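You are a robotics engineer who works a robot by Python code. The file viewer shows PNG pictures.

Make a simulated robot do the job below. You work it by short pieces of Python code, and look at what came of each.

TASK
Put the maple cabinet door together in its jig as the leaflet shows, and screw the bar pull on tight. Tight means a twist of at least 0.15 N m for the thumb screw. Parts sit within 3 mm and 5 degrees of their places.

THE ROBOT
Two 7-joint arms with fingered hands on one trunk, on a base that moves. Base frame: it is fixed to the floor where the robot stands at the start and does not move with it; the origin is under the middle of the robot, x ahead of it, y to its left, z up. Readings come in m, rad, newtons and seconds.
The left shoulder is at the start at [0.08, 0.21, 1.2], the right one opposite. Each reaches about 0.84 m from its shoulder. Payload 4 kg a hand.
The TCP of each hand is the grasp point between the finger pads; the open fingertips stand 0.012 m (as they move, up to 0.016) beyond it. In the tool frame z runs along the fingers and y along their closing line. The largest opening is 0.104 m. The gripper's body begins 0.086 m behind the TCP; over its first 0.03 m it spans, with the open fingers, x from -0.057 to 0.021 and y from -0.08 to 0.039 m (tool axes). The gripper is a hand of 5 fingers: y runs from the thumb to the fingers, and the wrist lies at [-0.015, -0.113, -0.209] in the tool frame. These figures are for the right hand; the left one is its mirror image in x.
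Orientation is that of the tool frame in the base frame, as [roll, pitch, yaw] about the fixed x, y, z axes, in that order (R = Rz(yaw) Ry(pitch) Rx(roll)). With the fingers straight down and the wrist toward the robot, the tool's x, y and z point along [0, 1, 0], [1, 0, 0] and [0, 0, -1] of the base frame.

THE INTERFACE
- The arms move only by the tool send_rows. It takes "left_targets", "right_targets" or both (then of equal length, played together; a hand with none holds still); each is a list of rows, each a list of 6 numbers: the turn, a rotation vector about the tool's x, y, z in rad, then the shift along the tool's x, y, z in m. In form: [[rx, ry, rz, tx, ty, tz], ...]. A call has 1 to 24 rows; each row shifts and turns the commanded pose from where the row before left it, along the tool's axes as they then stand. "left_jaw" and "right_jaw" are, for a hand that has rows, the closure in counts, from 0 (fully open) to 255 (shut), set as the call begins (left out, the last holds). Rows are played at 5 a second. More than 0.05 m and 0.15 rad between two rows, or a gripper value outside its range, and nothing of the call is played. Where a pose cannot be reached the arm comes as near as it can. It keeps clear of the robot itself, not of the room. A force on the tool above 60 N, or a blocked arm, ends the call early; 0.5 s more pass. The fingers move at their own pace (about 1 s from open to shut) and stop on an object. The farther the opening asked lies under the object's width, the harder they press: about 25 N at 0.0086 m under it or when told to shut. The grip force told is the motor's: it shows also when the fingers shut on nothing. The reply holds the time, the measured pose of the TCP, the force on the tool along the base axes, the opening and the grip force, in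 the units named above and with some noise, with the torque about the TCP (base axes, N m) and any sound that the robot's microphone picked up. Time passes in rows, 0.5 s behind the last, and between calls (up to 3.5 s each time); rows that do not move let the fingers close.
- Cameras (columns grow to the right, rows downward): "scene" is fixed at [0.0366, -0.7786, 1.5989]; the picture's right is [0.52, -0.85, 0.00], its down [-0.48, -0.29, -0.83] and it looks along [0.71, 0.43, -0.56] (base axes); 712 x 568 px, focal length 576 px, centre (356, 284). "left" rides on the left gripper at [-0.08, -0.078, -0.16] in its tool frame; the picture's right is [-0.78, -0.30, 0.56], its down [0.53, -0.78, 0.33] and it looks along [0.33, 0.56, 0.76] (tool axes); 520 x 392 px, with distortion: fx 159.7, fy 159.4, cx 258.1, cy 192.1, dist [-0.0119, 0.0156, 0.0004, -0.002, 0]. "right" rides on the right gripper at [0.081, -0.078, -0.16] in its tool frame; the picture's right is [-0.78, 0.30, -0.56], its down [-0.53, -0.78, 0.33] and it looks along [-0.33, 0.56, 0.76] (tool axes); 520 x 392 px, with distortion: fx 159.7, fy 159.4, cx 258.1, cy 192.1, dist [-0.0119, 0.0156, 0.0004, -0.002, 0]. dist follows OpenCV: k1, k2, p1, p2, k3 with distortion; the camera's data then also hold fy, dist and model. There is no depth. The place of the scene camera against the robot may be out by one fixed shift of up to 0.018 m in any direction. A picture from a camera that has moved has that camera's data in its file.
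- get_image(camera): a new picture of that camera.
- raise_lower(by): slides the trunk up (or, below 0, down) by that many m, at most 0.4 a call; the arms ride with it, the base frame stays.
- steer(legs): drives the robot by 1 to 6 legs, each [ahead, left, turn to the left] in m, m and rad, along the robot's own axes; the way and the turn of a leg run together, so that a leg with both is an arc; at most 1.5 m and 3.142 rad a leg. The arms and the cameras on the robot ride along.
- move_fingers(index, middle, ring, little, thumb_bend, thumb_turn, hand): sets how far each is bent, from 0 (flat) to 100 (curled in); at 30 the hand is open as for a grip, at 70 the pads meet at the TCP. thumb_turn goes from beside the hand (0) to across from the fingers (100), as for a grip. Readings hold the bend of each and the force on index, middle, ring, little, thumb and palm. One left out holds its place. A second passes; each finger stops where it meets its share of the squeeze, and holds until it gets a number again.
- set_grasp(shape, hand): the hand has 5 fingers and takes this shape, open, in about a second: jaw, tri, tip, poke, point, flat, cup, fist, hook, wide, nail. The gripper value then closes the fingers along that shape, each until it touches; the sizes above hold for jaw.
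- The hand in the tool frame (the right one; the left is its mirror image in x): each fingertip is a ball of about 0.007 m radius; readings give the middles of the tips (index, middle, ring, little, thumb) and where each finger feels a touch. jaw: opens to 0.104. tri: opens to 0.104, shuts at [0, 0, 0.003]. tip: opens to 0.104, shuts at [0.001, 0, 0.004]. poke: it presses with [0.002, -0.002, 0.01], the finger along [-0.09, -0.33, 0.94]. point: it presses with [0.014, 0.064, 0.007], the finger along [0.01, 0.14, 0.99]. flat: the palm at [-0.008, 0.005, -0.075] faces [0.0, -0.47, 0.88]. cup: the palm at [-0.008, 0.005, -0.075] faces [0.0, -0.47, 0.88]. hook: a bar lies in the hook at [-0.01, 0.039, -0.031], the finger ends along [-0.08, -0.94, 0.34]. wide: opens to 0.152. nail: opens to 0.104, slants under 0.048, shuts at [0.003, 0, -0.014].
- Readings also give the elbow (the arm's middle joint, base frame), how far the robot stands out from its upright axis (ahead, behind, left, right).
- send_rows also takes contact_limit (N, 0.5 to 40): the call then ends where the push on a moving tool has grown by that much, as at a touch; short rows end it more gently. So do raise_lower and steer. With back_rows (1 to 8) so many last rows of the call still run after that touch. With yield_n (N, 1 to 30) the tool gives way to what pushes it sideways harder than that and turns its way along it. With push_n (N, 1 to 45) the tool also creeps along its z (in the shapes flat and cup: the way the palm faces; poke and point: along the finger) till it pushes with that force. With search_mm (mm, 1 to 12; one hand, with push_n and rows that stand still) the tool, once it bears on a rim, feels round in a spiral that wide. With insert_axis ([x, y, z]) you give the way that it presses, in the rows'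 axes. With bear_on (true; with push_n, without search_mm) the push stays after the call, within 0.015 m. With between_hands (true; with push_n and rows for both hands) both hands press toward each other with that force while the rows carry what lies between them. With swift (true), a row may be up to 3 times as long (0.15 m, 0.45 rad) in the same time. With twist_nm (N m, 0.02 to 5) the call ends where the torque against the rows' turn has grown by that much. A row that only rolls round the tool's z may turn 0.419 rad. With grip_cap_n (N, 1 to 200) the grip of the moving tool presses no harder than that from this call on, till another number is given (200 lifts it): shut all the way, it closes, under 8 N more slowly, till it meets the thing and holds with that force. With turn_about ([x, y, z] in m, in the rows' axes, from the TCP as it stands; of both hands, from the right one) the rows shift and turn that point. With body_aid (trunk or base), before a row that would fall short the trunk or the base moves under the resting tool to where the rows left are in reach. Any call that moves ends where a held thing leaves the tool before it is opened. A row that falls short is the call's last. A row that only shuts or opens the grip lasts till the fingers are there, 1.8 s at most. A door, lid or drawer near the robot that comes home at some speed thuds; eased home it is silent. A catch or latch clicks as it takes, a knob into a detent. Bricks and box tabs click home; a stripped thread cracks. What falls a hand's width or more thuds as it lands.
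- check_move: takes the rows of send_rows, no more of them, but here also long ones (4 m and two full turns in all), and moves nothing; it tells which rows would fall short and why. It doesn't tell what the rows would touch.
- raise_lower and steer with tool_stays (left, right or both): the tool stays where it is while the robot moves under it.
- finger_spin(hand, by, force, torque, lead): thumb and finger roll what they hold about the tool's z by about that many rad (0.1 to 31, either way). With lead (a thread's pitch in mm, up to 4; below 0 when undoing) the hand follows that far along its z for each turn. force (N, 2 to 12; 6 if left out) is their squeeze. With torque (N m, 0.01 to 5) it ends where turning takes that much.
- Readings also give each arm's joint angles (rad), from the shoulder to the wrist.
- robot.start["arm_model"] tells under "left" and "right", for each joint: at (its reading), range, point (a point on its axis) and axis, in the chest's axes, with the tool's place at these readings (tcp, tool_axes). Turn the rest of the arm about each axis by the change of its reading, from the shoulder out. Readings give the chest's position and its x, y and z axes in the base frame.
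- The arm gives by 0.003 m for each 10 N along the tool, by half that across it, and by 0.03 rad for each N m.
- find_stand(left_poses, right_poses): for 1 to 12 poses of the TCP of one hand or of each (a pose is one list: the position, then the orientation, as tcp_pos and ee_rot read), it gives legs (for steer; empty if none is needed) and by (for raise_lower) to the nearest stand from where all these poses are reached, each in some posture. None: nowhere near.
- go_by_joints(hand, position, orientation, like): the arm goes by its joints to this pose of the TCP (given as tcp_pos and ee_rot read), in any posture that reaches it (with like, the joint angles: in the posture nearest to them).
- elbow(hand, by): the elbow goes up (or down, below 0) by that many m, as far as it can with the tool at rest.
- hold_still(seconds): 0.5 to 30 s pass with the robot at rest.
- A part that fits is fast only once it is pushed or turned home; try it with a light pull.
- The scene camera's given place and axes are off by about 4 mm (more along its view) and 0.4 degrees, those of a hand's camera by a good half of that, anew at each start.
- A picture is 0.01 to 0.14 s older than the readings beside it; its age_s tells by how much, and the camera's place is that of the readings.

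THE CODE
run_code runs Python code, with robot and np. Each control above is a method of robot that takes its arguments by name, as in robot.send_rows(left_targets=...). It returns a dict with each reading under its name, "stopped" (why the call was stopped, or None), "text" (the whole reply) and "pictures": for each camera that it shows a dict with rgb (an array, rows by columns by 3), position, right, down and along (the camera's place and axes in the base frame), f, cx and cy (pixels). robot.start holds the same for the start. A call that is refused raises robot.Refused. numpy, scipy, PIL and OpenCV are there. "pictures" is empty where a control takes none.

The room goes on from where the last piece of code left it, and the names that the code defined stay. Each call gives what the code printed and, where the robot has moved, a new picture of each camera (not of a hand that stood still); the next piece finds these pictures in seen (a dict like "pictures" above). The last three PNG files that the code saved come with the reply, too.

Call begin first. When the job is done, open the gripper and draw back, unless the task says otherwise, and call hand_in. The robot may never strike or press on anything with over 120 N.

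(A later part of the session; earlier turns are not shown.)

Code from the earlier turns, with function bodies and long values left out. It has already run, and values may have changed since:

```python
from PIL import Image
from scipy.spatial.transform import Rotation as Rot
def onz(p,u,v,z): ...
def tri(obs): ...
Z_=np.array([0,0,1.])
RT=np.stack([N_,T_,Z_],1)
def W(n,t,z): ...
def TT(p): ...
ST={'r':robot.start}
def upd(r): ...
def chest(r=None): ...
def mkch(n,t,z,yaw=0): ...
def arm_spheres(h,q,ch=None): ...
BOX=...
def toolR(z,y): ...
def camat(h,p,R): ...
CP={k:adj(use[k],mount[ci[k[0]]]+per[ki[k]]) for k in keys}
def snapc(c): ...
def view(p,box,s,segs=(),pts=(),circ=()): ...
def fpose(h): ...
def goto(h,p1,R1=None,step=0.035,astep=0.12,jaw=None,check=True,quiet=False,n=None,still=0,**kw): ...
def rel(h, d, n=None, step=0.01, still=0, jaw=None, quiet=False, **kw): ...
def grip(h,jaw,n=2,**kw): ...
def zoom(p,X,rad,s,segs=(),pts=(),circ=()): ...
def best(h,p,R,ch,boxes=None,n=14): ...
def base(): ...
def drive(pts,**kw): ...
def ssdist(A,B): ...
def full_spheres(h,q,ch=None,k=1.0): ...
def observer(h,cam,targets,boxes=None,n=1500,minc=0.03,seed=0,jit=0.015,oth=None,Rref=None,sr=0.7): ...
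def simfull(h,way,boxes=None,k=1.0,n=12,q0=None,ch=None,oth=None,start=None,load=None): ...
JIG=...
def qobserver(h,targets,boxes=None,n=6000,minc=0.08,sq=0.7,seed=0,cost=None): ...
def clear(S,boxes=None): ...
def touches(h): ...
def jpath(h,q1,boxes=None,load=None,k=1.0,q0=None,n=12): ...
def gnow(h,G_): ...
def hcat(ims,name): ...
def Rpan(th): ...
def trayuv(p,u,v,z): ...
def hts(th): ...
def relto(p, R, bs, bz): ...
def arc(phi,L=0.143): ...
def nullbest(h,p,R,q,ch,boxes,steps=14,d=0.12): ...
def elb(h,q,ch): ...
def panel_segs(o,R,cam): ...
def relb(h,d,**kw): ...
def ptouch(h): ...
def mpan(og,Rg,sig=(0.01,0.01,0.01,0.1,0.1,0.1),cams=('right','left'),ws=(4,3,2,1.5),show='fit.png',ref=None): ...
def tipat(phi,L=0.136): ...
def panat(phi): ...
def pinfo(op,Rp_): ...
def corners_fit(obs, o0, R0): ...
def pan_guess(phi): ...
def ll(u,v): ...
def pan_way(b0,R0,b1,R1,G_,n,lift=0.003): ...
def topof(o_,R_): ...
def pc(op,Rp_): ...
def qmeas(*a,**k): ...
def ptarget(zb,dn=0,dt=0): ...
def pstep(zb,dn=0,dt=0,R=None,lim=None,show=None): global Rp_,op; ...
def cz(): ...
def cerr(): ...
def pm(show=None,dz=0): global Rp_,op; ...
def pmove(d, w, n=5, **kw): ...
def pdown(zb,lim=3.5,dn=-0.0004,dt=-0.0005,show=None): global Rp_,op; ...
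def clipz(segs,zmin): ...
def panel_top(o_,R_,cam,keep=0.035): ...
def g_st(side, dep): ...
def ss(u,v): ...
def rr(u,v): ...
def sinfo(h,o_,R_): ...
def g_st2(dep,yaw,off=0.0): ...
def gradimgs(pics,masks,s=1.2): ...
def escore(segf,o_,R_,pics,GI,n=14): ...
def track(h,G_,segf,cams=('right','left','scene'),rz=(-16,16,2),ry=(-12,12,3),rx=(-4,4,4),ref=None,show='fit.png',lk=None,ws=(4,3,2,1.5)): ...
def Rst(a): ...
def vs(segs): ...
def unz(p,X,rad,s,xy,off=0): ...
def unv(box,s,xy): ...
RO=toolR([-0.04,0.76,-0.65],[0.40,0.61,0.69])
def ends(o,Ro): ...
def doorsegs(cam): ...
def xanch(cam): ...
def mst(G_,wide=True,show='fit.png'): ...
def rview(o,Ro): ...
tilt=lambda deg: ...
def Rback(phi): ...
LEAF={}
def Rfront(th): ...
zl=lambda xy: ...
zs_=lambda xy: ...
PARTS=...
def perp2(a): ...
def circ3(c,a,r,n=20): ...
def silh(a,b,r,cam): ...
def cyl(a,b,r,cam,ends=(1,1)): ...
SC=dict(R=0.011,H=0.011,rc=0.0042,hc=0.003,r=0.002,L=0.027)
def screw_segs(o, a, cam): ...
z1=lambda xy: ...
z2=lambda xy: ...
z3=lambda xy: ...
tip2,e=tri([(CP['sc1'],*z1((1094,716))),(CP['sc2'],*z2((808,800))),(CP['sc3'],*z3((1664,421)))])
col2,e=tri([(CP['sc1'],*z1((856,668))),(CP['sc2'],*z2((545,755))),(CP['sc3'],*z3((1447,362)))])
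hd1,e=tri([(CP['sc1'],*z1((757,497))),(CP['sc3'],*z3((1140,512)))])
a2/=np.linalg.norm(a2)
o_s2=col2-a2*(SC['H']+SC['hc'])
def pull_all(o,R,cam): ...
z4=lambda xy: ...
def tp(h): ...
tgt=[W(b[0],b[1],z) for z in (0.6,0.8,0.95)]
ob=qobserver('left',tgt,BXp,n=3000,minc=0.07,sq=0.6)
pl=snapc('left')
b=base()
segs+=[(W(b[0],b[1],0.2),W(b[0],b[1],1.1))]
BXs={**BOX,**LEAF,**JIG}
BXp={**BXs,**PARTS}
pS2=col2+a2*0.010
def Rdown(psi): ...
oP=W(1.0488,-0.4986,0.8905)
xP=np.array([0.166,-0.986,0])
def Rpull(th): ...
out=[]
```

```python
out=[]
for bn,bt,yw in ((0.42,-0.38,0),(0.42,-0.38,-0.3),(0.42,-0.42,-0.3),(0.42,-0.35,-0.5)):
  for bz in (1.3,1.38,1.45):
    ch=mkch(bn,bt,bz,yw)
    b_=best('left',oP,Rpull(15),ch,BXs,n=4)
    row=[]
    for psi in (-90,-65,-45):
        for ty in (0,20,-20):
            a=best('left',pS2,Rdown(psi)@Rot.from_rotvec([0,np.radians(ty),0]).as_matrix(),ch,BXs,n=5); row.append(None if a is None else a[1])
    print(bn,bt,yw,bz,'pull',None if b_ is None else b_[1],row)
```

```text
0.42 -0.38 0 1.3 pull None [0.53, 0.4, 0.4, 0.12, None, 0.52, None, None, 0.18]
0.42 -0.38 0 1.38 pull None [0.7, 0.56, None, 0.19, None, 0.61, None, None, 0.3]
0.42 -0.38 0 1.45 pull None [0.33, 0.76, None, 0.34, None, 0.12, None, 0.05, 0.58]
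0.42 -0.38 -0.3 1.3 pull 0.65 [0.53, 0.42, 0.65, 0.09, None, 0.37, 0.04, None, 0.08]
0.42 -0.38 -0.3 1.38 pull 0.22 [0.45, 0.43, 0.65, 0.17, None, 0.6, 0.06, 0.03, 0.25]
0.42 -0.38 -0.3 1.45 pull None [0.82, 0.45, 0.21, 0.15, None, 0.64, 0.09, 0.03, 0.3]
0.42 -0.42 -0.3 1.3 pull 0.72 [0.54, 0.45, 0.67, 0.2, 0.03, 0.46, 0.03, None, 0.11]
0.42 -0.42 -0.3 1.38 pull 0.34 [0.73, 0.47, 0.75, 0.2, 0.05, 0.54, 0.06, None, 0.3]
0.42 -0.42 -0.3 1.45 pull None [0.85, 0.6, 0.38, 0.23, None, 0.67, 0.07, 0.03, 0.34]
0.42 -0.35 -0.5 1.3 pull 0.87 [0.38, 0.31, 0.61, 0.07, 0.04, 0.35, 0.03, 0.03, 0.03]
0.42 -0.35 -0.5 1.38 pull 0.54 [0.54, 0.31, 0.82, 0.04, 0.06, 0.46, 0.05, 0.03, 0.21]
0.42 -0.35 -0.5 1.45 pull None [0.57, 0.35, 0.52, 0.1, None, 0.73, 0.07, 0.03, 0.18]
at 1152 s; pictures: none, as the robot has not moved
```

```python
BS=(0.42,-0.38,-0.3); cz_=chest()[0][2]
pLw,RLw=W(0.90,-0.44,1.02),Rdown(-90)
pl_,Rl_=relto(pLw,RLw,BS,cz_); print(TT(pl_))
pRw=W(0.72,-0.58,1.08); RRw=Rot.from_rotvec([0,0,-0.3]).as_matrix()@RO
pr2,Rr2=relto(pRw,RRw,BS,cz_); print(TT(pr2))
print(best('right',pRw,RRw,mkch(*BS[:2],cz_,BS[2]),BXp))
qL,rows=simfull('left',[(W(0.72,-0.25,1.04),Rdown(-50)),(pl_,Rl_)],BXp)
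qR,rows=simfull('right',[(pr2,Rr2)],BXp)
ch=mkch(BS[0],BS[1],cz_,BS[2]); print(clear(arm_spheres('right',qR,ch),BXp),clear(arm_spheres('left',qL,ch),BXp), ssdist(full_spheres('right',qR),full_spheres('left',qL)))
```

```text
[ 0.7778 -0.2473  1.02  ]
[ 0.6464 -0.4338  1.08  ]
(array([-1.4469, -0.3103,  1.7151,  1.8667, -1.3581,  1.5644,  2.2361]), 0.42, (-0.01, 'roomdoor'), array([ 0.38, -0.67,  1.02]))
  sim [ 0.73  0.63 -1.07  2.02  0.79 -1.58 -0.12] clear (0.11, 'table') other 0.239 err 0.0002 jm 0.24
  sim [ 0.62  0.81 -0.99  1.61  1.14 -1.5  -0.64] clear (0.134, 'tray') other 0.240 err 0.0000 jm 0.44
  sim [ 1.08  0.1  -0.64  1.87  1.61 -1.8  -0.87] clear (0.067, 'roomdoor') other 0.094 err 0.0000 jm 0.21
(0.001, 'roomdoor') (0.111, 'brR5') 0.1274363632298957
at 1152 s; pictures: none, as the robot has not moved
```

```python
pRw=W(0.88,-0.64,1.05); RRw=toolR([0.65,-0.2,-0.73],[0.73,0.0,0.65])
pr2,Rr2=relto(pRw,RRw,BS,cz_); print(TT(pr2))
qR,rows=simfull('right',[(pr2,Rr2)],BXp)
for f in (0,0.5,1):
    b=base(); ch=mkch(b[0]+f*(BS[0]-b[0]),b[1]+f*(BS[1]-b[1]),cz_,f*BS[2]); print(clear(arm_spheres('right',qR,ch),BXp),clear(arm_spheres('left',qL,ch),BXp))
ch=mkch(BS[0],BS[1],cz_,0); print(clear(arm_spheres('right',qR,ch),BXp),clear(arm_spheres('left',qL,ch),BXp))
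print(ssdist(full_spheres('right',qR),full_spheres('left',qL)))
```

```text
[ 0.817  -0.4445  1.05  ]
  sim [ 0.5  -0.13 -0.68  2.02 -0.12 -0.53 -0.12] clear (0.081, 'screws') other 0.074 err 0.0000 jm 0.54
(0.173, 'screws') (0.165, 'table')
(0.159, 'screws') (0.148, 'rrail')
(0.15, 'roomdoor') (0.111, 'brR5')
(0.133, 'table') (0.13, 'rrail')
0.11870077861063898
at 1152 s; pictures: none, as the robot has not moved
```

```python
goto('left',W(0.72,-0.25,1.04),Rdown(-50),quiet=True); goto('left',pl_,Rl_)
goto('right',pr2,Rr2)
r=drive([BS])
```

```text
left T [ 0.7775 -0.2475  1.0197] z [ 0.004 -0.005 -1.   ] y [ 0.292 -0.956  0.006] F [-0.1  0.2 -0.2] M [-0.01  0.02 -0.04] op 0.0987 gf 0.1 | stop: None
right T [ 0.8168 -0.4433  1.0523] z [ 0.683 -0.    -0.73 ] y [0.713 0.214 0.667] F [-1.   0.2  0.5] M [-0.01  0.01  0.01] op 0.0513 gf 0.0 | stop: None
base [ 0.4223 -0.3816 -0.294 ] z 1.3033 None
   left [ 0.9043 -0.4429  1.0205] clear (0.118, 'wshelf') elbow [ 0.75 -0.12  1.09]
   right [ 0.8837 -0.6415  1.051 ] clear (0.148, 'roomdoor') elbow [ 0.39 -0.58  1.01]
at 1160 s; pictures: scene, right, left
```

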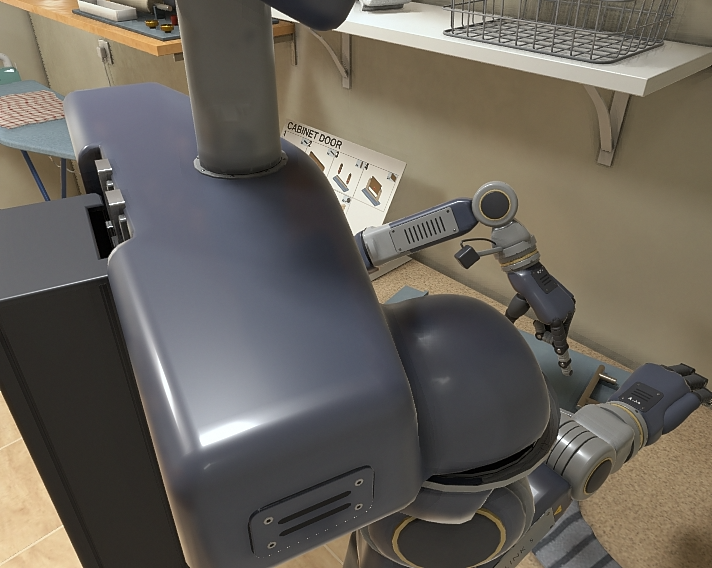

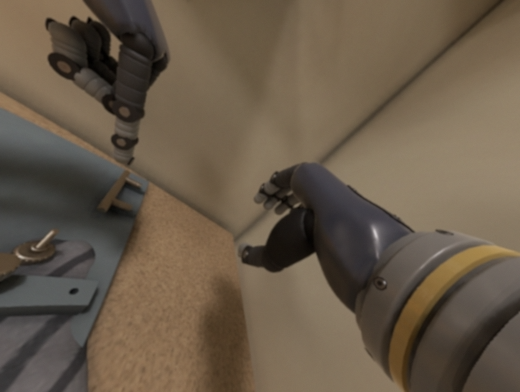

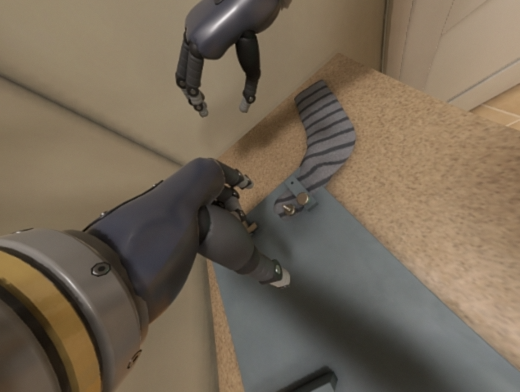

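```python
RLp=Rdown(-90); pL0=pS2+Z_*0.004
qL,rows=simfull('left',[(pL0+Z_*0.04,RLp),(pL0,RLp)],BXs)
oth=full_spheres('left',qL)
cands=[]
for cam in (W(0.84,-0.60,0.955),W(0.86,-0.61,0.96),W(0.82,-0.58,0.96)):
    ob=observer('right',cam,[pS2,pS2+Z_*0.03,pS2-Z_*0.02],BXp,n=900,minc=0.03,oth=oth)
    if ob is not None: print(TT(cam),np.round(TT(ob[0]),3),np.round(RT.T@ob[1],2)[:,1:].T.tolist(),np.round(ob[2],2)); cands.append(ob)
```

```text
sim [ 0.46  0.75 -1.05  1.41  1.04 -1.28 -0.68] clear (0.071, 'table') other 0.083 err 0.0001 jm 0.53
  sim [ 0.46  0.69 -1.07  1.33  1.02 -1.2  -0.76] clear (0.031, 'table') other 0.084 err 0.0000 jm 0.73
[ 0.84  -0.6    0.955] [ 1.006 -0.629  0.955] [[0.55, 0.71, 0.44], [0.76, -0.2, -0.62]] [ 0.45  0.34 -0.74  1.34  1.09 -0.4  -1.62]
no observer pose 0
[ 0.82 -0.58  0.96] [ 0.992 -0.629  0.972] [[0.56, 0.67, 0.49], [0.8, -0.29, -0.53]] [ 0.52  0.24 -0.83  1.43  1.01 -0.23 -1.62]
at 1160 s; pictures: none, as the robot has not moved
```

```python
ob=cands[0]
q,rows=simfull('right',[(ob[0]+Z_*0.04,ob[1]),(ob[0],ob[1])],BXp)
assert rows[:,0].min()>0.02
goto('right',ob[0]+Z_*0.04,ob[1],quiet=True); goto('right',ob[0],ob[1],step=0.015)
grip('left',215,4,grip_cap_n=4)
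goto('left',pL0+Z_*0.035,RLp,step=0.02,still=2)
def tipsW(h):
    p,R=fpose(h); return [p+R@np.array(x) for x in ST['r'][h+'_fingertips']]
def scv(o,a,X=None,rad=(60,30),s=(7,14),name='z.png',hands=('left',)):
    pr=snapc('right'); pl=snapc('left'); X=o+a*0.02 if X is None else X
    cs=[(t_,0.007) for h in hands for t_ in (tipsW(h)[0],tipsW(h)[4])]
    hcat([zoom(p,X,rd,s_,segs=screw_segs(o,a,p['position']),circ=cs) for p,rd,s_ in ((pr,rad[0],s[0]),(pl,rad[1],s[1]))],name); return pr,pl
pr,pl=scv(o_s2,a2,X=pS2+Z_*0.01)
```

```text
sim [ 0.49  0.38 -0.79  1.45  0.89 -0.46 -1.36] clear (0.051, 'roomdoor') other 0.076 err 0.0000 jm 0.58
  sim [ 0.52  0.37 -0.85  1.34  1.09 -0.37 -1.57] clear (0.032, 'screws') other 0.075 err 0.0001 jm 1.13
right T [ 1.0056 -0.6288  0.9553] z [ 0.758 -0.201 -0.62 ] y [0.55  0.707 0.443] F [ 0.2 -0.1  1. ] M [ 0.04 -0.02 -0.03] op 0.0513 gf 0.0 | stop: None
left T [ 0.9043 -0.4425  1.0202] z [ 0.003 -0.008 -1.   ] y [ 0.003 -1.     0.008] F [0.2 0.1 0.6] M [-0.02 -0.01  0.02] op 0.0165 gf 0.0 | stop: None
  fingers [0.0, 0.0, 0.0, 0.1, 0.0, 0.0] bend [64.0, 93.0, 95.0, 96.0, 65.0, 100.0] tips [[-0.8, 14.3, 2.9], [7.9, -4.5, -46.1], [24.7, -7.5, -54.7], [35.8, -8.0, -61.4], [-0.3, -17.3, 2.9]]
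left T [ 0.904  -0.5014  0.9417] z [ 0.004  0.006 -1.   ] y [ 0.004 -1.    -0.006] F [ 0.3 -0.7  0.3] M [ 0.01 -0.02  0.  ] op 0.0165 gf 0.0 | stop: None
at 1167 s; pictures: scene, right, left, z.png
```

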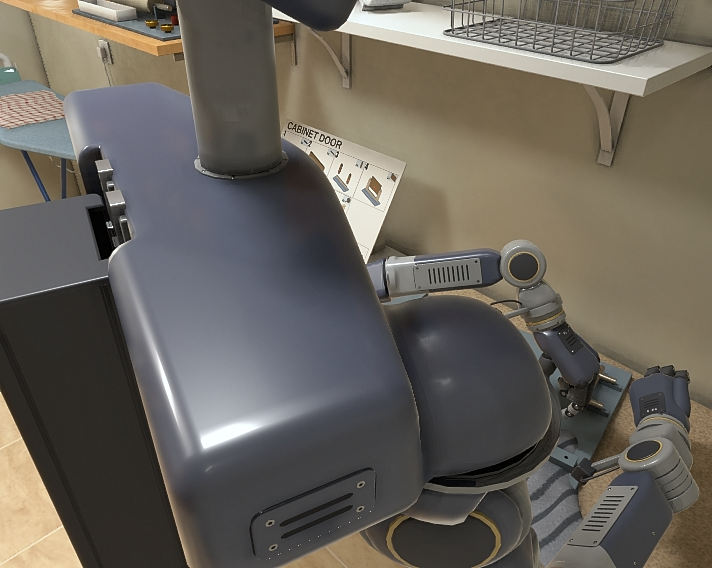

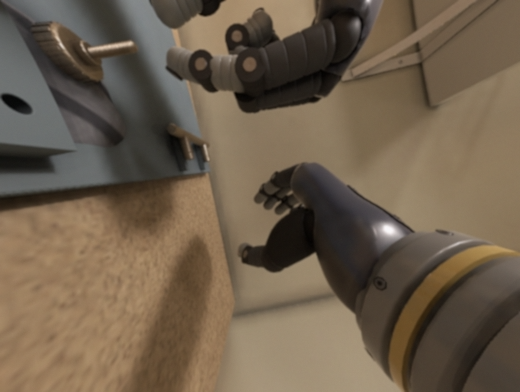

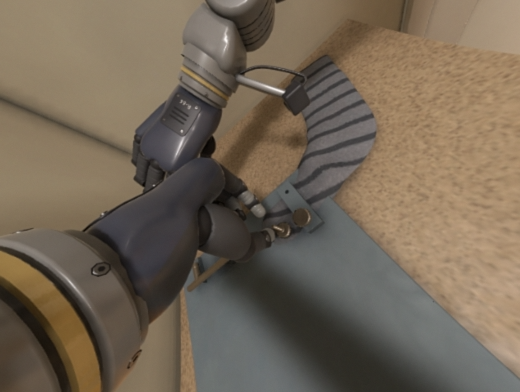

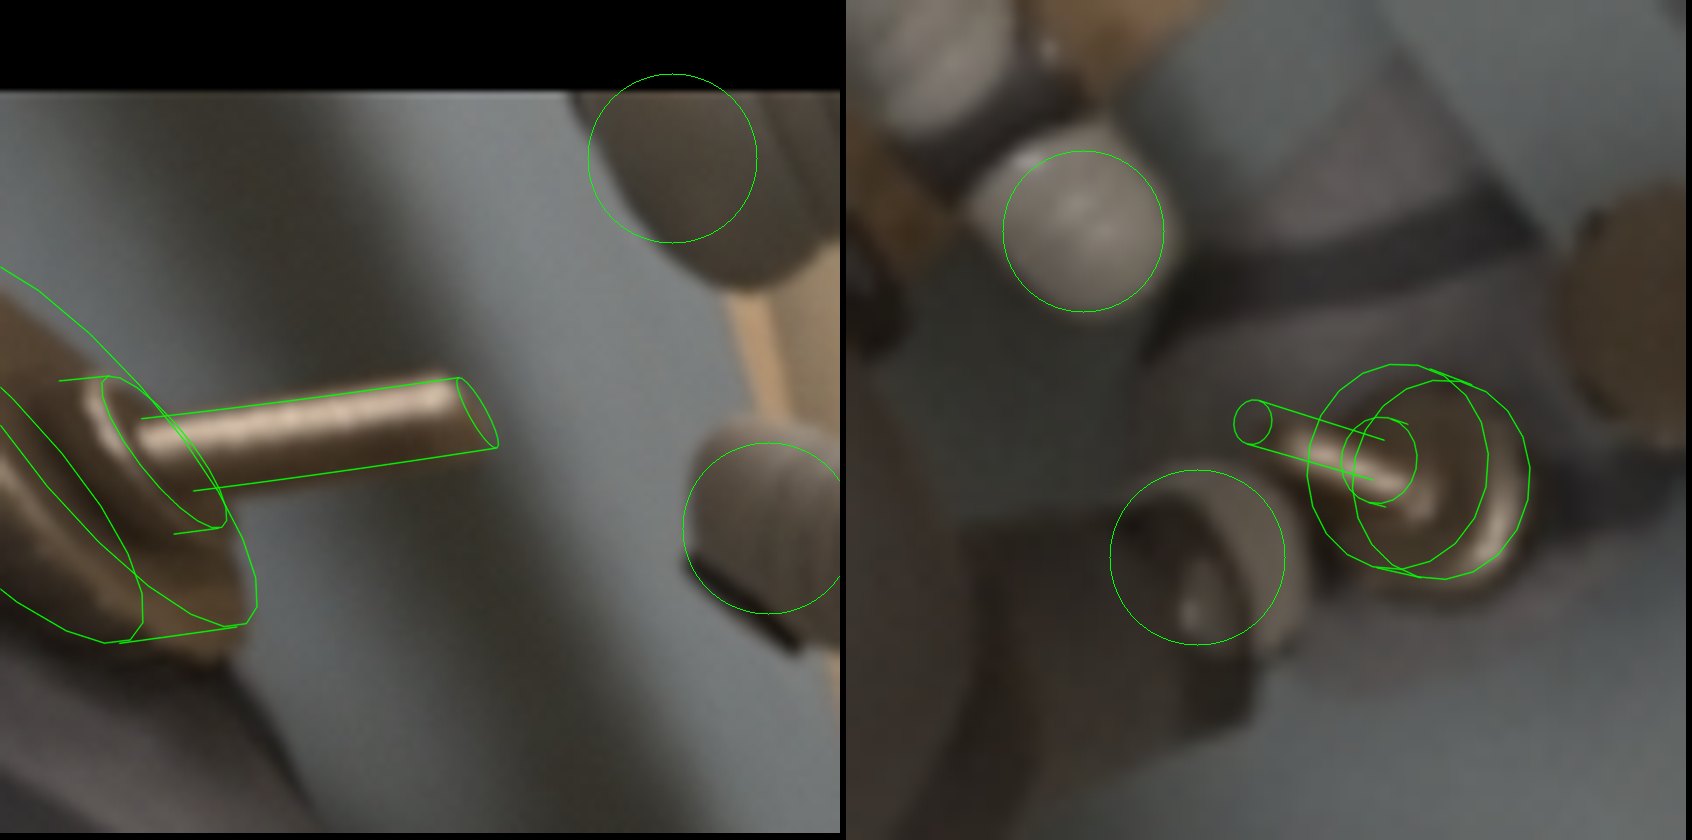

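```python
X0=pS2+Z_*0.01
uL=lambda xy: unz(pl,X0,30,14,xy,846); uR=lambda xy: unz(pr,X0,60,7,xy)
print('tip by left cam',TT(onz(pl,*uL((1283,452)),0.9170)),'collar',TT(onz(pl,*uL((1405,487)),0.8935)),'head1',TT(onz(pl,*uL((1668,312)),0.914)))
print('model',TT(tip2),TT(col2),TT(hd1))
print('tri',[ (TT(a),e) for a,e in [tri([(pl,*uL((1283,452))),(pr,*uR((475,415)))])]])
print([TT(x) for x in tipsW('left')][::4])
print('index by two cams',[ (TT(a),e) for a,e in [tri([(pl,*uL((1088,228))),(pr,*uR((772,515)))])]])
```

```text
tip by left cam [ 0.9031 -0.4972  0.917 ] collar [ 0.9025 -0.4973  0.8935] head1 [ 0.8672 -0.4923  0.914 ]
model [ 0.9047 -0.501   0.9166] [ 0.904  -0.501   0.8935] [ 0.8665 -0.4954  0.914 ]
tri [(array([ 0.9052, -0.4987,  0.9154]), array([0.0015, 0.0015]))]
[array([ 0.904 , -0.515 ,  0.9383]), array([ 0.9046, -0.485 ,  0.9373])]
index by two cams [(array([ 0.9032, -0.5147,  0.939 ]), array([0.0001, 0.0001]))]
at 1167 s; pictures: none, as the robot has not moved
```

```python
goto('left',W(0.9038,-0.4992,0.9075),RLp,step=0.005,still=3,contact_limit=2.5)
print([TT(x) for x in tipsW('left')][::4])
pr,pl=scv(o_s2,a2,X=pS2)
```

```text
left T [ 0.9045 -0.4986  0.9096] z [-0.004 -0.001 -1.   ] y [ 0.003 -1.     0.001] F [0.8 0.1 0.2] M [0.   0.   0.01] op 0.0165 gf 0.1 | stop: None
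[array([ 0.9041, -0.5129,  0.9066]), array([ 0.9047, -0.4829,  0.9054])]
at 1169 s; pictures: scene, left, z.png
```

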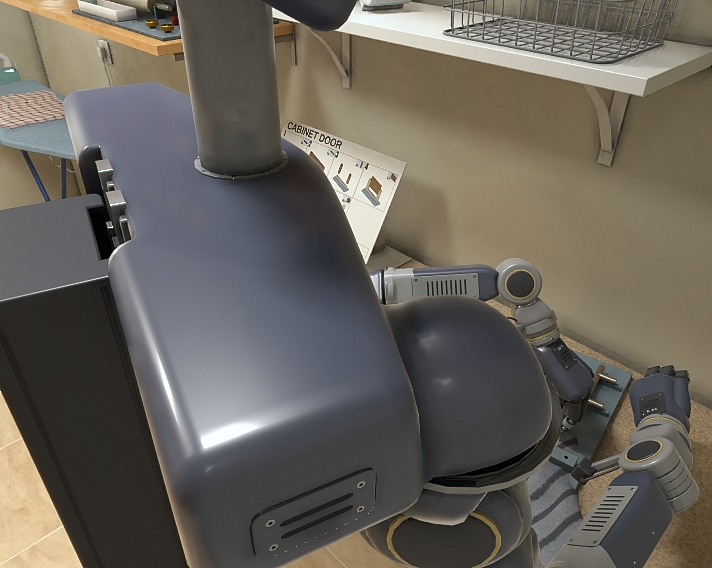

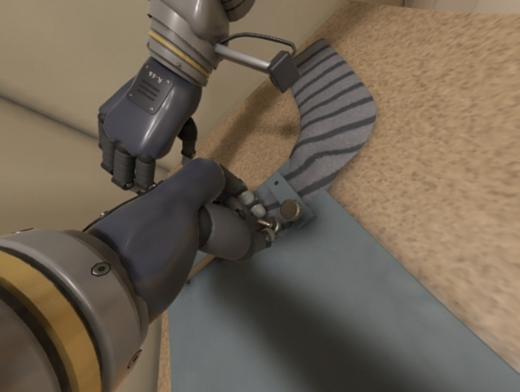

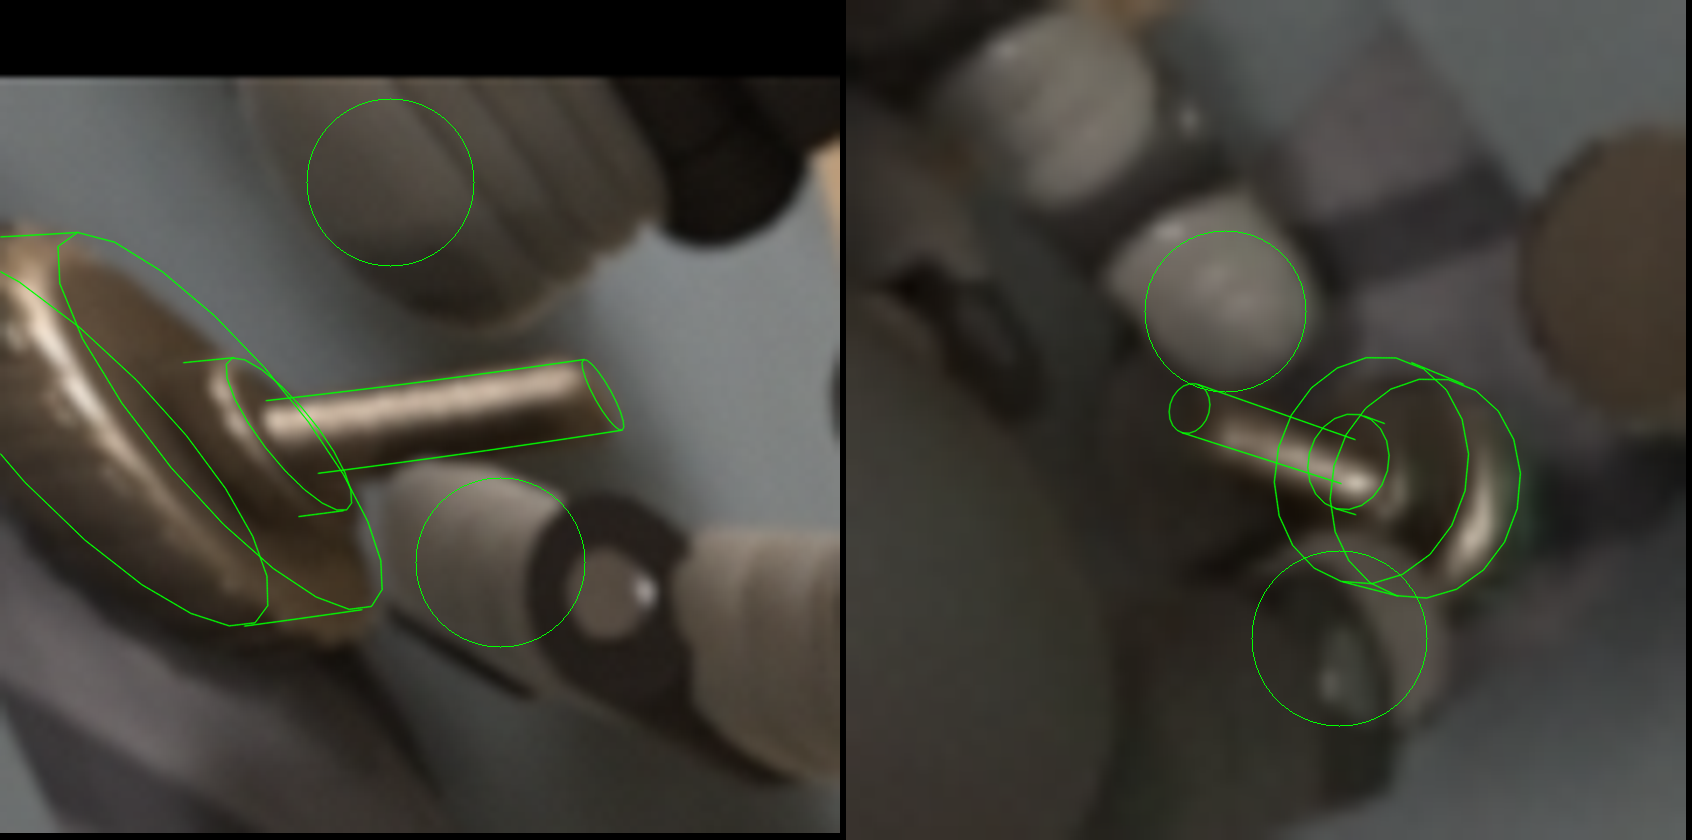

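```python
rel('left',[-0.0005,0,-0.0015],step=0.001,still=1,quiet=True)
grip('left',255,8,grip_cap_n=4)
print(touches('left'))
pr,pl=scv(o_s2,a2,X=pS2)
```

```text
left T [ 0.9052 -0.5004  0.9067] z [-0.004 -0.001 -1.   ] y [ 0.003 -1.     0.001] F [ 0.1  0.  -1.5] M [0.   0.03 0.03] op 0.0001 gf 3.9 | stop: None
  fingers [0.1, 0.1, 0.0, 0.0, 0.1, 0.1] bend [70.0, 98.0, 99.0, 100.0, 70.0, 100.0] tips [[-1.9, 5.0, 4.6], [7.4, -3.3, -54.0], [25.4, -4.7, -61.6], [36.3, -7.2, -68.1], [0.1, -4.0, 2.6]]
[]
at 1172 s; pictures: scene, left, z.png
```

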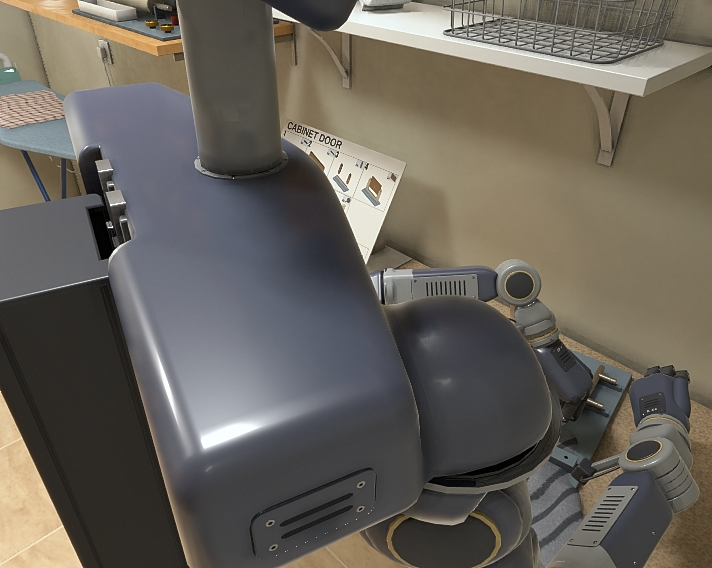

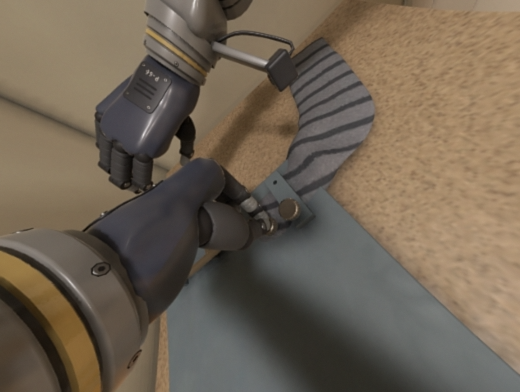

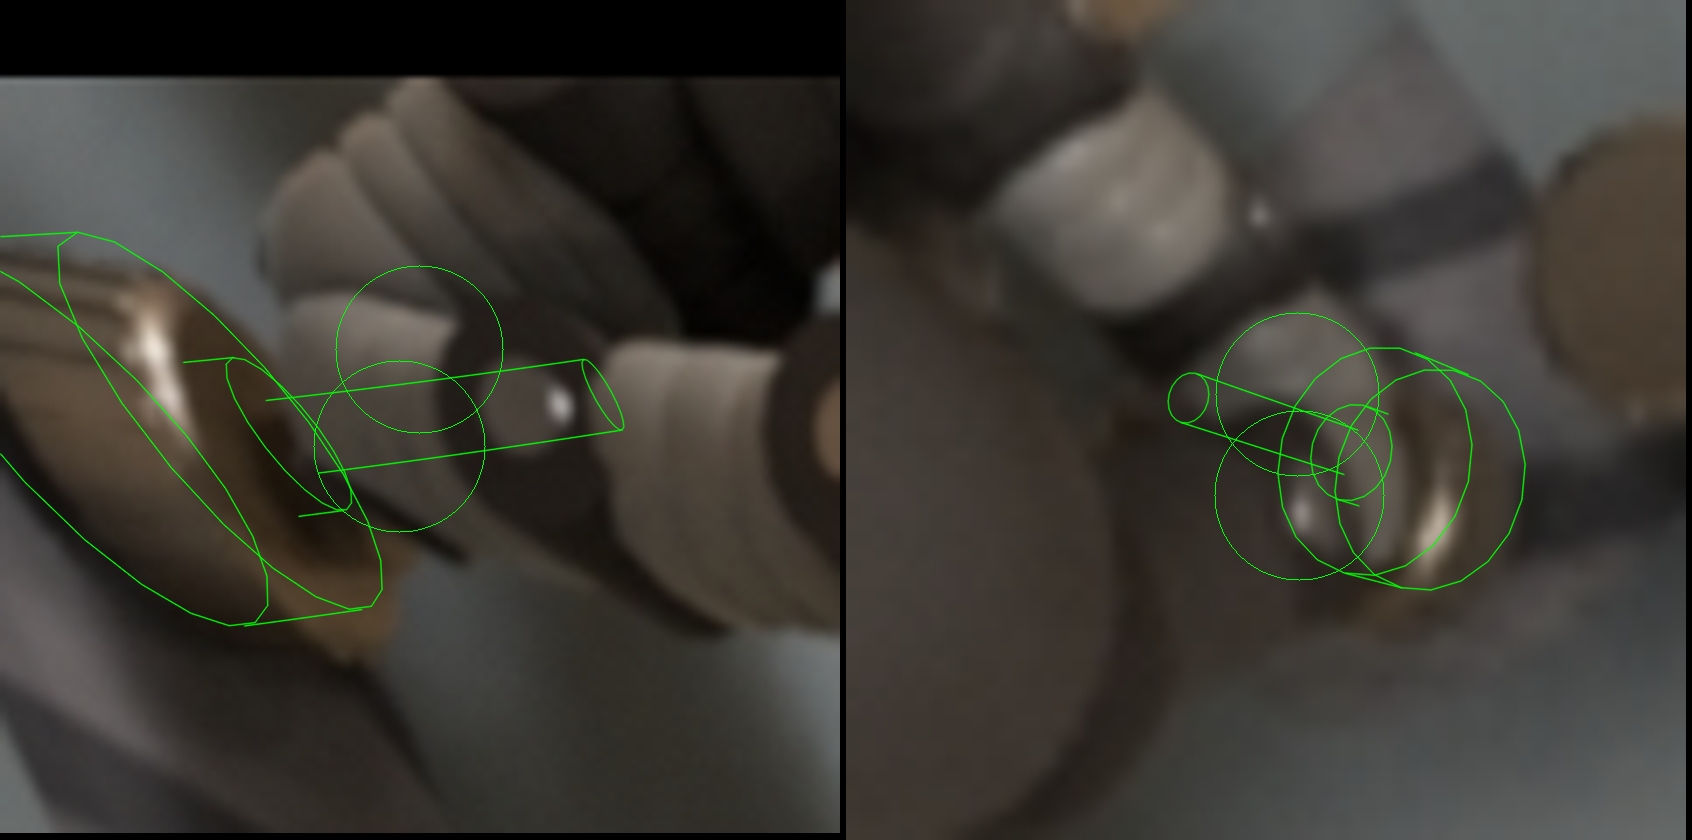

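```python
Image.fromarray(view(pr,(0,0,220,140),6)).save('z2.png')
grip('left',215,6)
pr,pl=scv(o_s2,a2,X=pS2)
```

```text
left T [ 0.9052 -0.5004  0.9067] z [-0.004 -0.001 -1.   ] y [ 0.003 -1.     0.001] F [-0.   0.9 -0.3] M [-0.    0.01 -0.01] op 0.0198 gf 0.1 | stop: None
  fingers [0.0, 0.0, 0.0, 0.0, 0.1, 0.0] bend [63.0, 93.0, 95.0, 96.0, 62.0, 100.0] tips [[0.2, 15.1, 3.8], [9.2, -4.0, -46.5], [24.4, -7.1, -55.1], [35.6, -7.9, -62.4], [-0.2, -16.7, 2.7]]
at 1174 s; pictures: scene, left, z2.png, z.png
```

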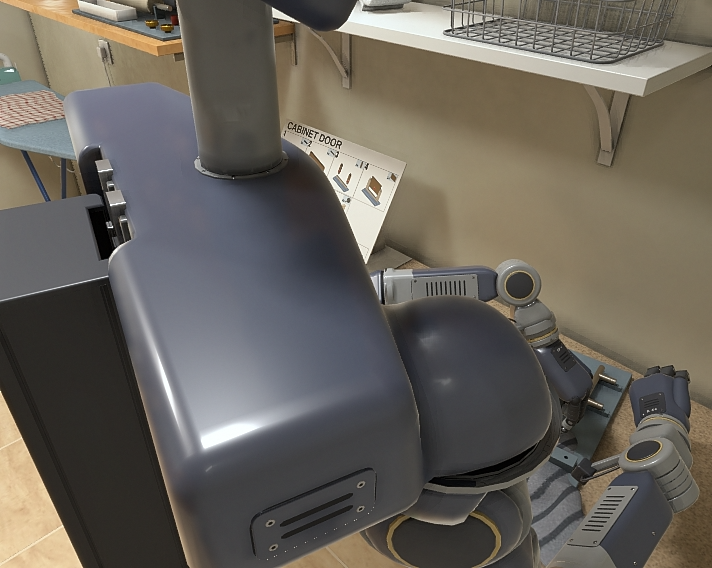

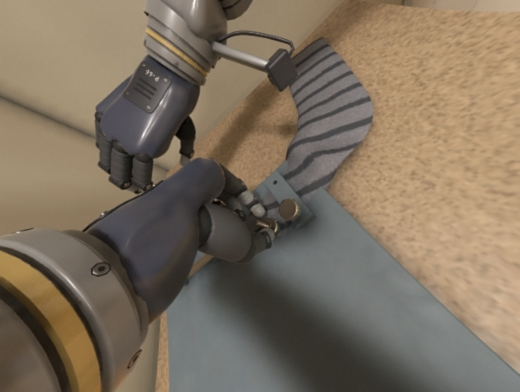

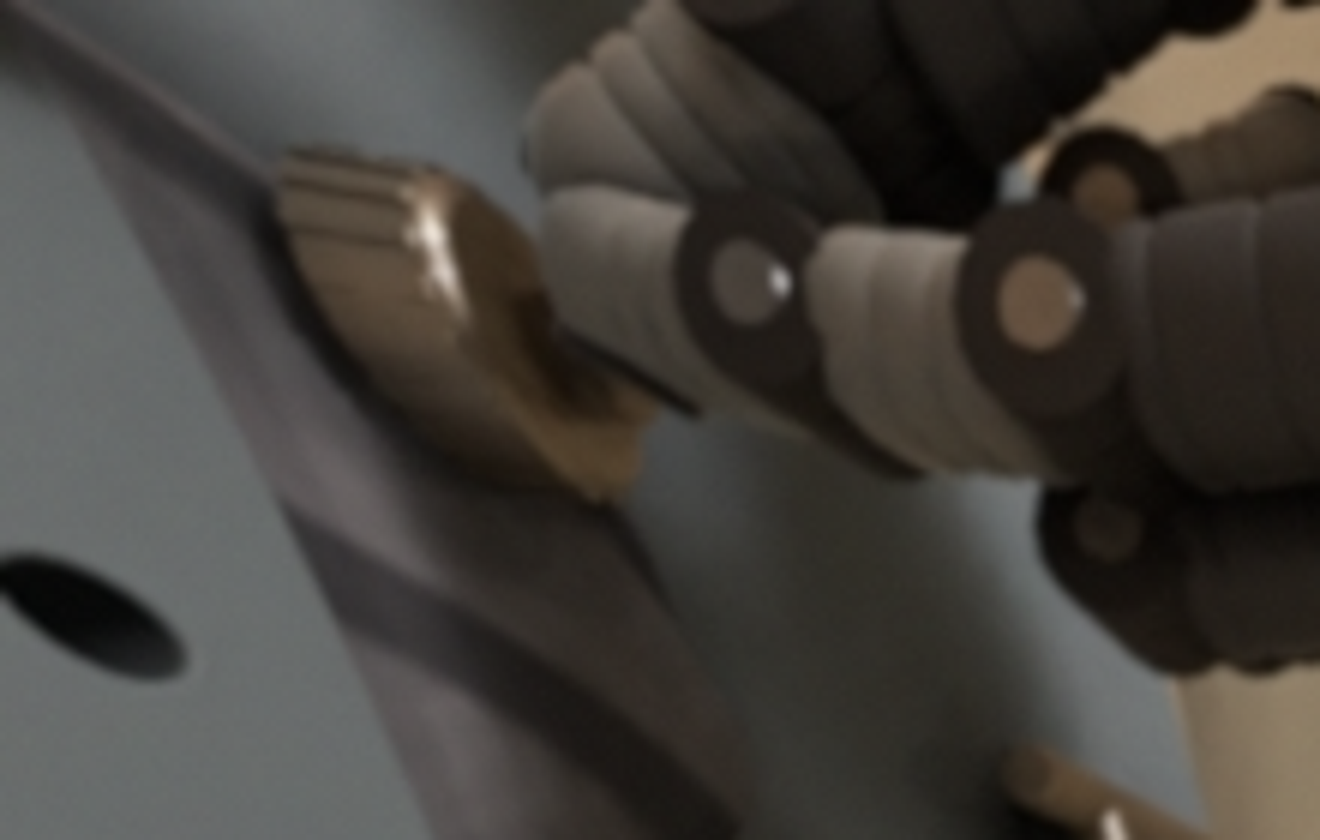

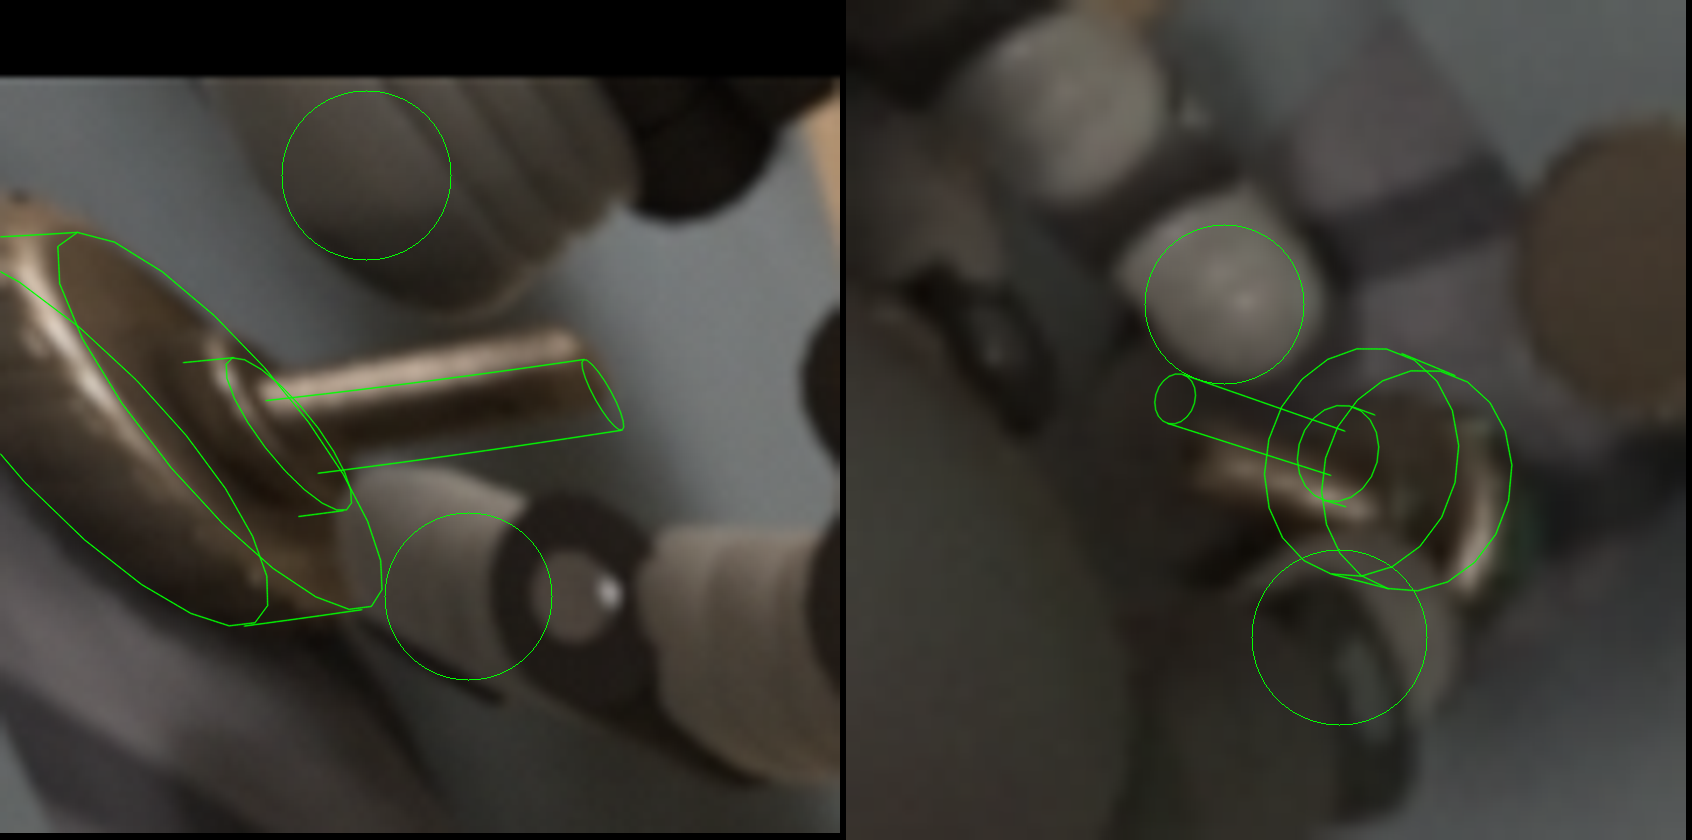

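```python
grip('left',170,5)
pr=snapc('right'); pl=snapc('left')
SC.update(R=0.0106)
def move_fit(p,o,a,obs):
    pass
X0=pS2-Z_*0.008
hcat([zoom(pr,X0,60,7),zoom(pl,X0,30,14)],'z.png')
```

```text
left T [ 0.9052 -0.5004  0.9067] z [-0.004 -0.001 -1.   ] y [ 0.003 -1.     0.001] F [-0.4 -0.4  0.5] M [ 0.02 -0.    0.02] op 0.0367 gf 0.1 | stop: None
  fingers [0.0, 0.1, 0.0, 0.1, 0.1, 0.1] bend [57.0, 93.0, 95.0, 96.0, 55.0, 100.0] tips [[-0.1, 24.1, 3.9], [9.2, -4.0, -46.5], [24.4, -7.1, -55.1], [35.6, -7.9, -62.4], [0.2, -25.2, 2.4]]
at 1176 s; pictures: scene, left, z.png
```

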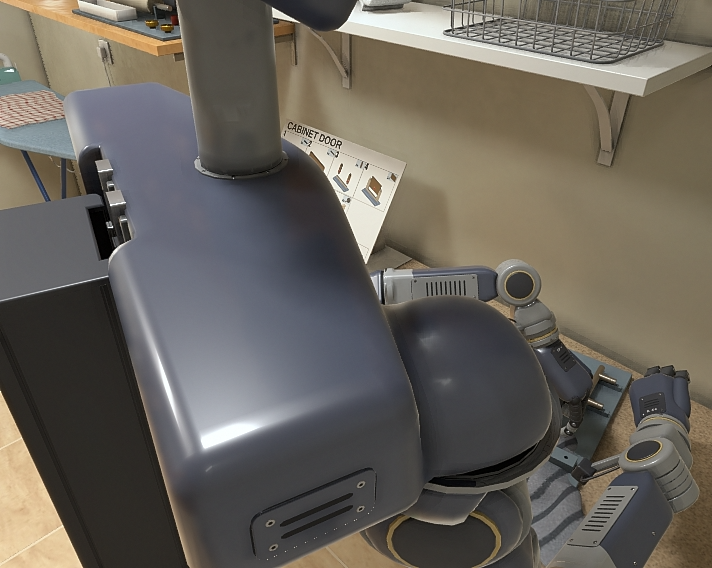

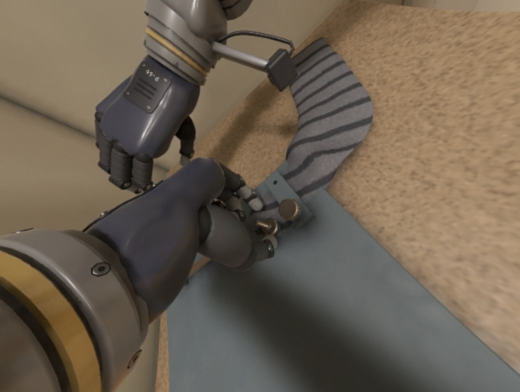

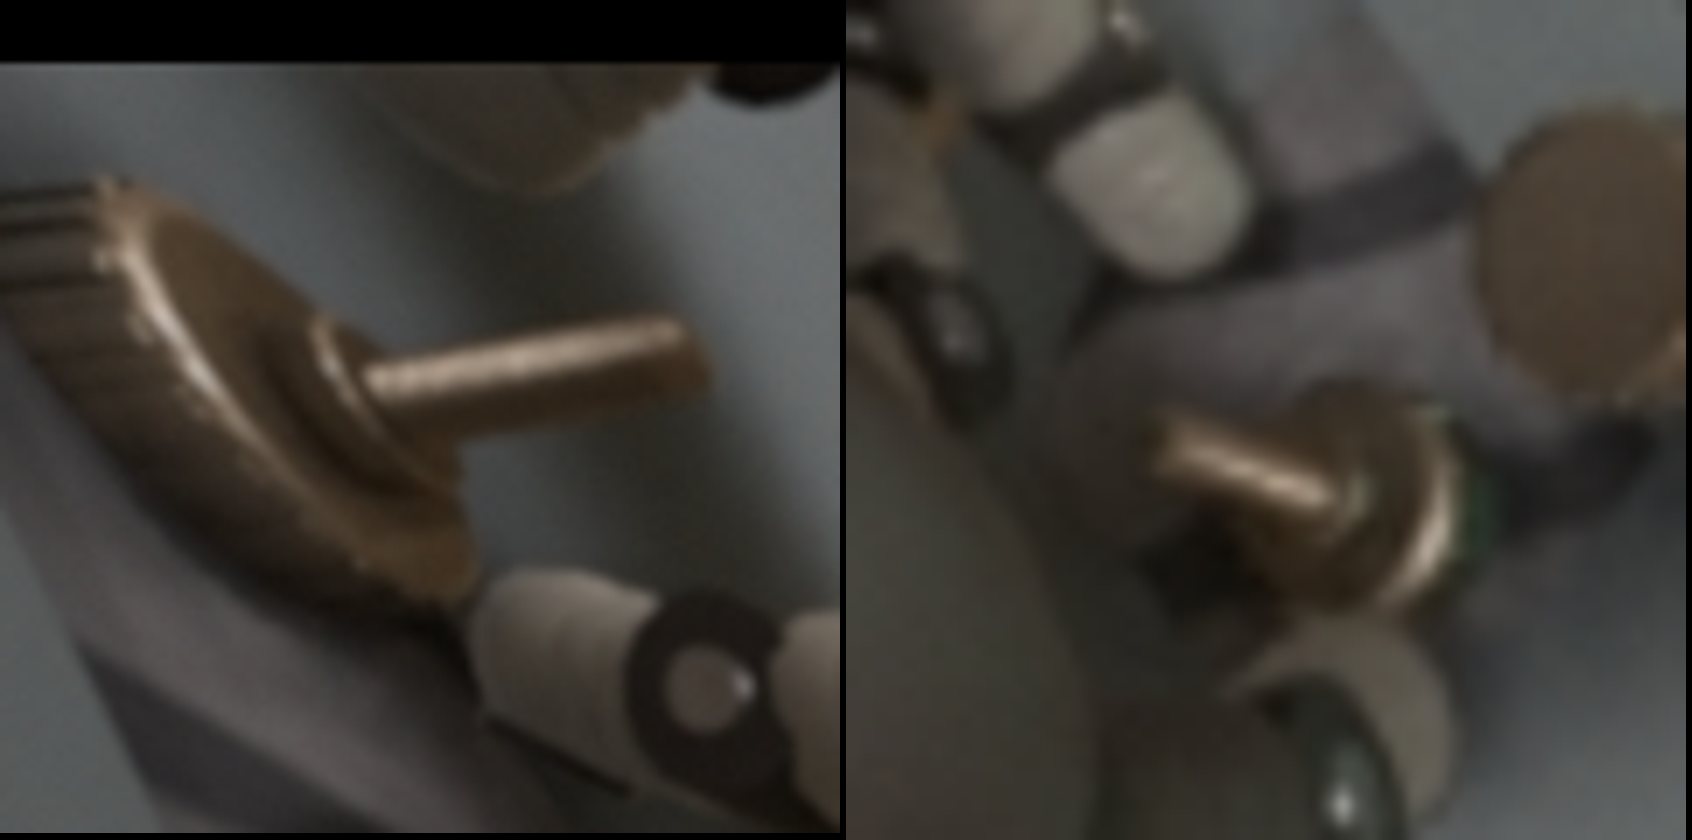

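```python
uL=lambda xy: unz(pl,X0,30,14,xy,846); uR=lambda xy: unz(pr,X0,60,7,xy)
print('left cam: tip',TT(onz(pl,*uL((1165,447)),0.9170)),'collar',TT(onz(pl,*uL((1325,500)),0.8935)),'head1',TT(onz(pl,*uL((1605,252)),0.914)))
print('right cam: tip',TT(onz(pr,*uR((692,355)),0.9170)),'collar',TT(onz(pr,*uR((392,405)),0.8935)))
print('two cams',[(TT(a),e) for a,e in [tri([(pl,*uL((1165,447))),(pr,*uR((692,355)))]),tri([(pl,*uL((1325,500))),(pr,*uR((392,405)))])]])
print('tips',[TT(x) for x in tipsW('left')][::4])
print('index by two cams',[ (TT(a),e) for a,e in [tri([(pl,*uL((1165,195))),(pr,*uR((560,650)))])]])
print(TT(pl['position']),TT(pr['position']))
```

```text
left cam: tip [ 0.9038 -0.495   0.917 ] collar [ 0.9033 -0.4947  0.8935] head1 [ 0.8663 -0.4917  0.914 ]
right cam: tip [ 0.9039 -0.4997  0.917 ] collar [ 0.904  -0.4997  0.8935]
two cams [(array([ 0.9058, -0.4965,  0.915 ]), array([0.0009, 0.0009])), (array([ 0.9057, -0.4965,  0.8908]), array([0.0011, 0.0011]))]
tips [array([ 0.9047, -0.5232,  0.9028]), array([ 0.9049, -0.4739,  0.9042])]
index by two cams [(array([ 0.9024, -0.5224,  0.9035]), array([0.0008, 0.0008]))]
[ 0.8277 -0.4235  1.059 ] [ 0.8144 -0.5979  0.9687]
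at 1176 s; pictures: none, as the robot has not moved
```

```python
rel('left',[0.002,0.0015,0],step=0.002,still=1,quiet=True)
rel('left',[0,0,-0.0195],step=0.002,still=2,contact_limit=1.5)
print('tips',[TT(x) for x in tipsW('left')][::4], touches('left'))
o_s2=W(0.904,-0.4997,0.8805); a2=Z_.copy()
pr,pl=scv(o_s2,a2,X=pS2-Z_*0.014,rad=(65,30),s=(6.5,14))
```

```text
left T [ 0.9063 -0.4983  0.888 ] z [-0.005 -0.002 -1.   ] y [-0.004 -1.     0.002] F [ 0.  -0.4 -0.5] M [ 0.01 -0.01 -0.03] op 0.0367 gf 0.0 | stop: None
tips [array([ 0.9054, -0.5222,  0.884 ]), array([ 0.9059, -0.4729,  0.8854])] []
at 1179 s; pictures: scene, left, z.png
```

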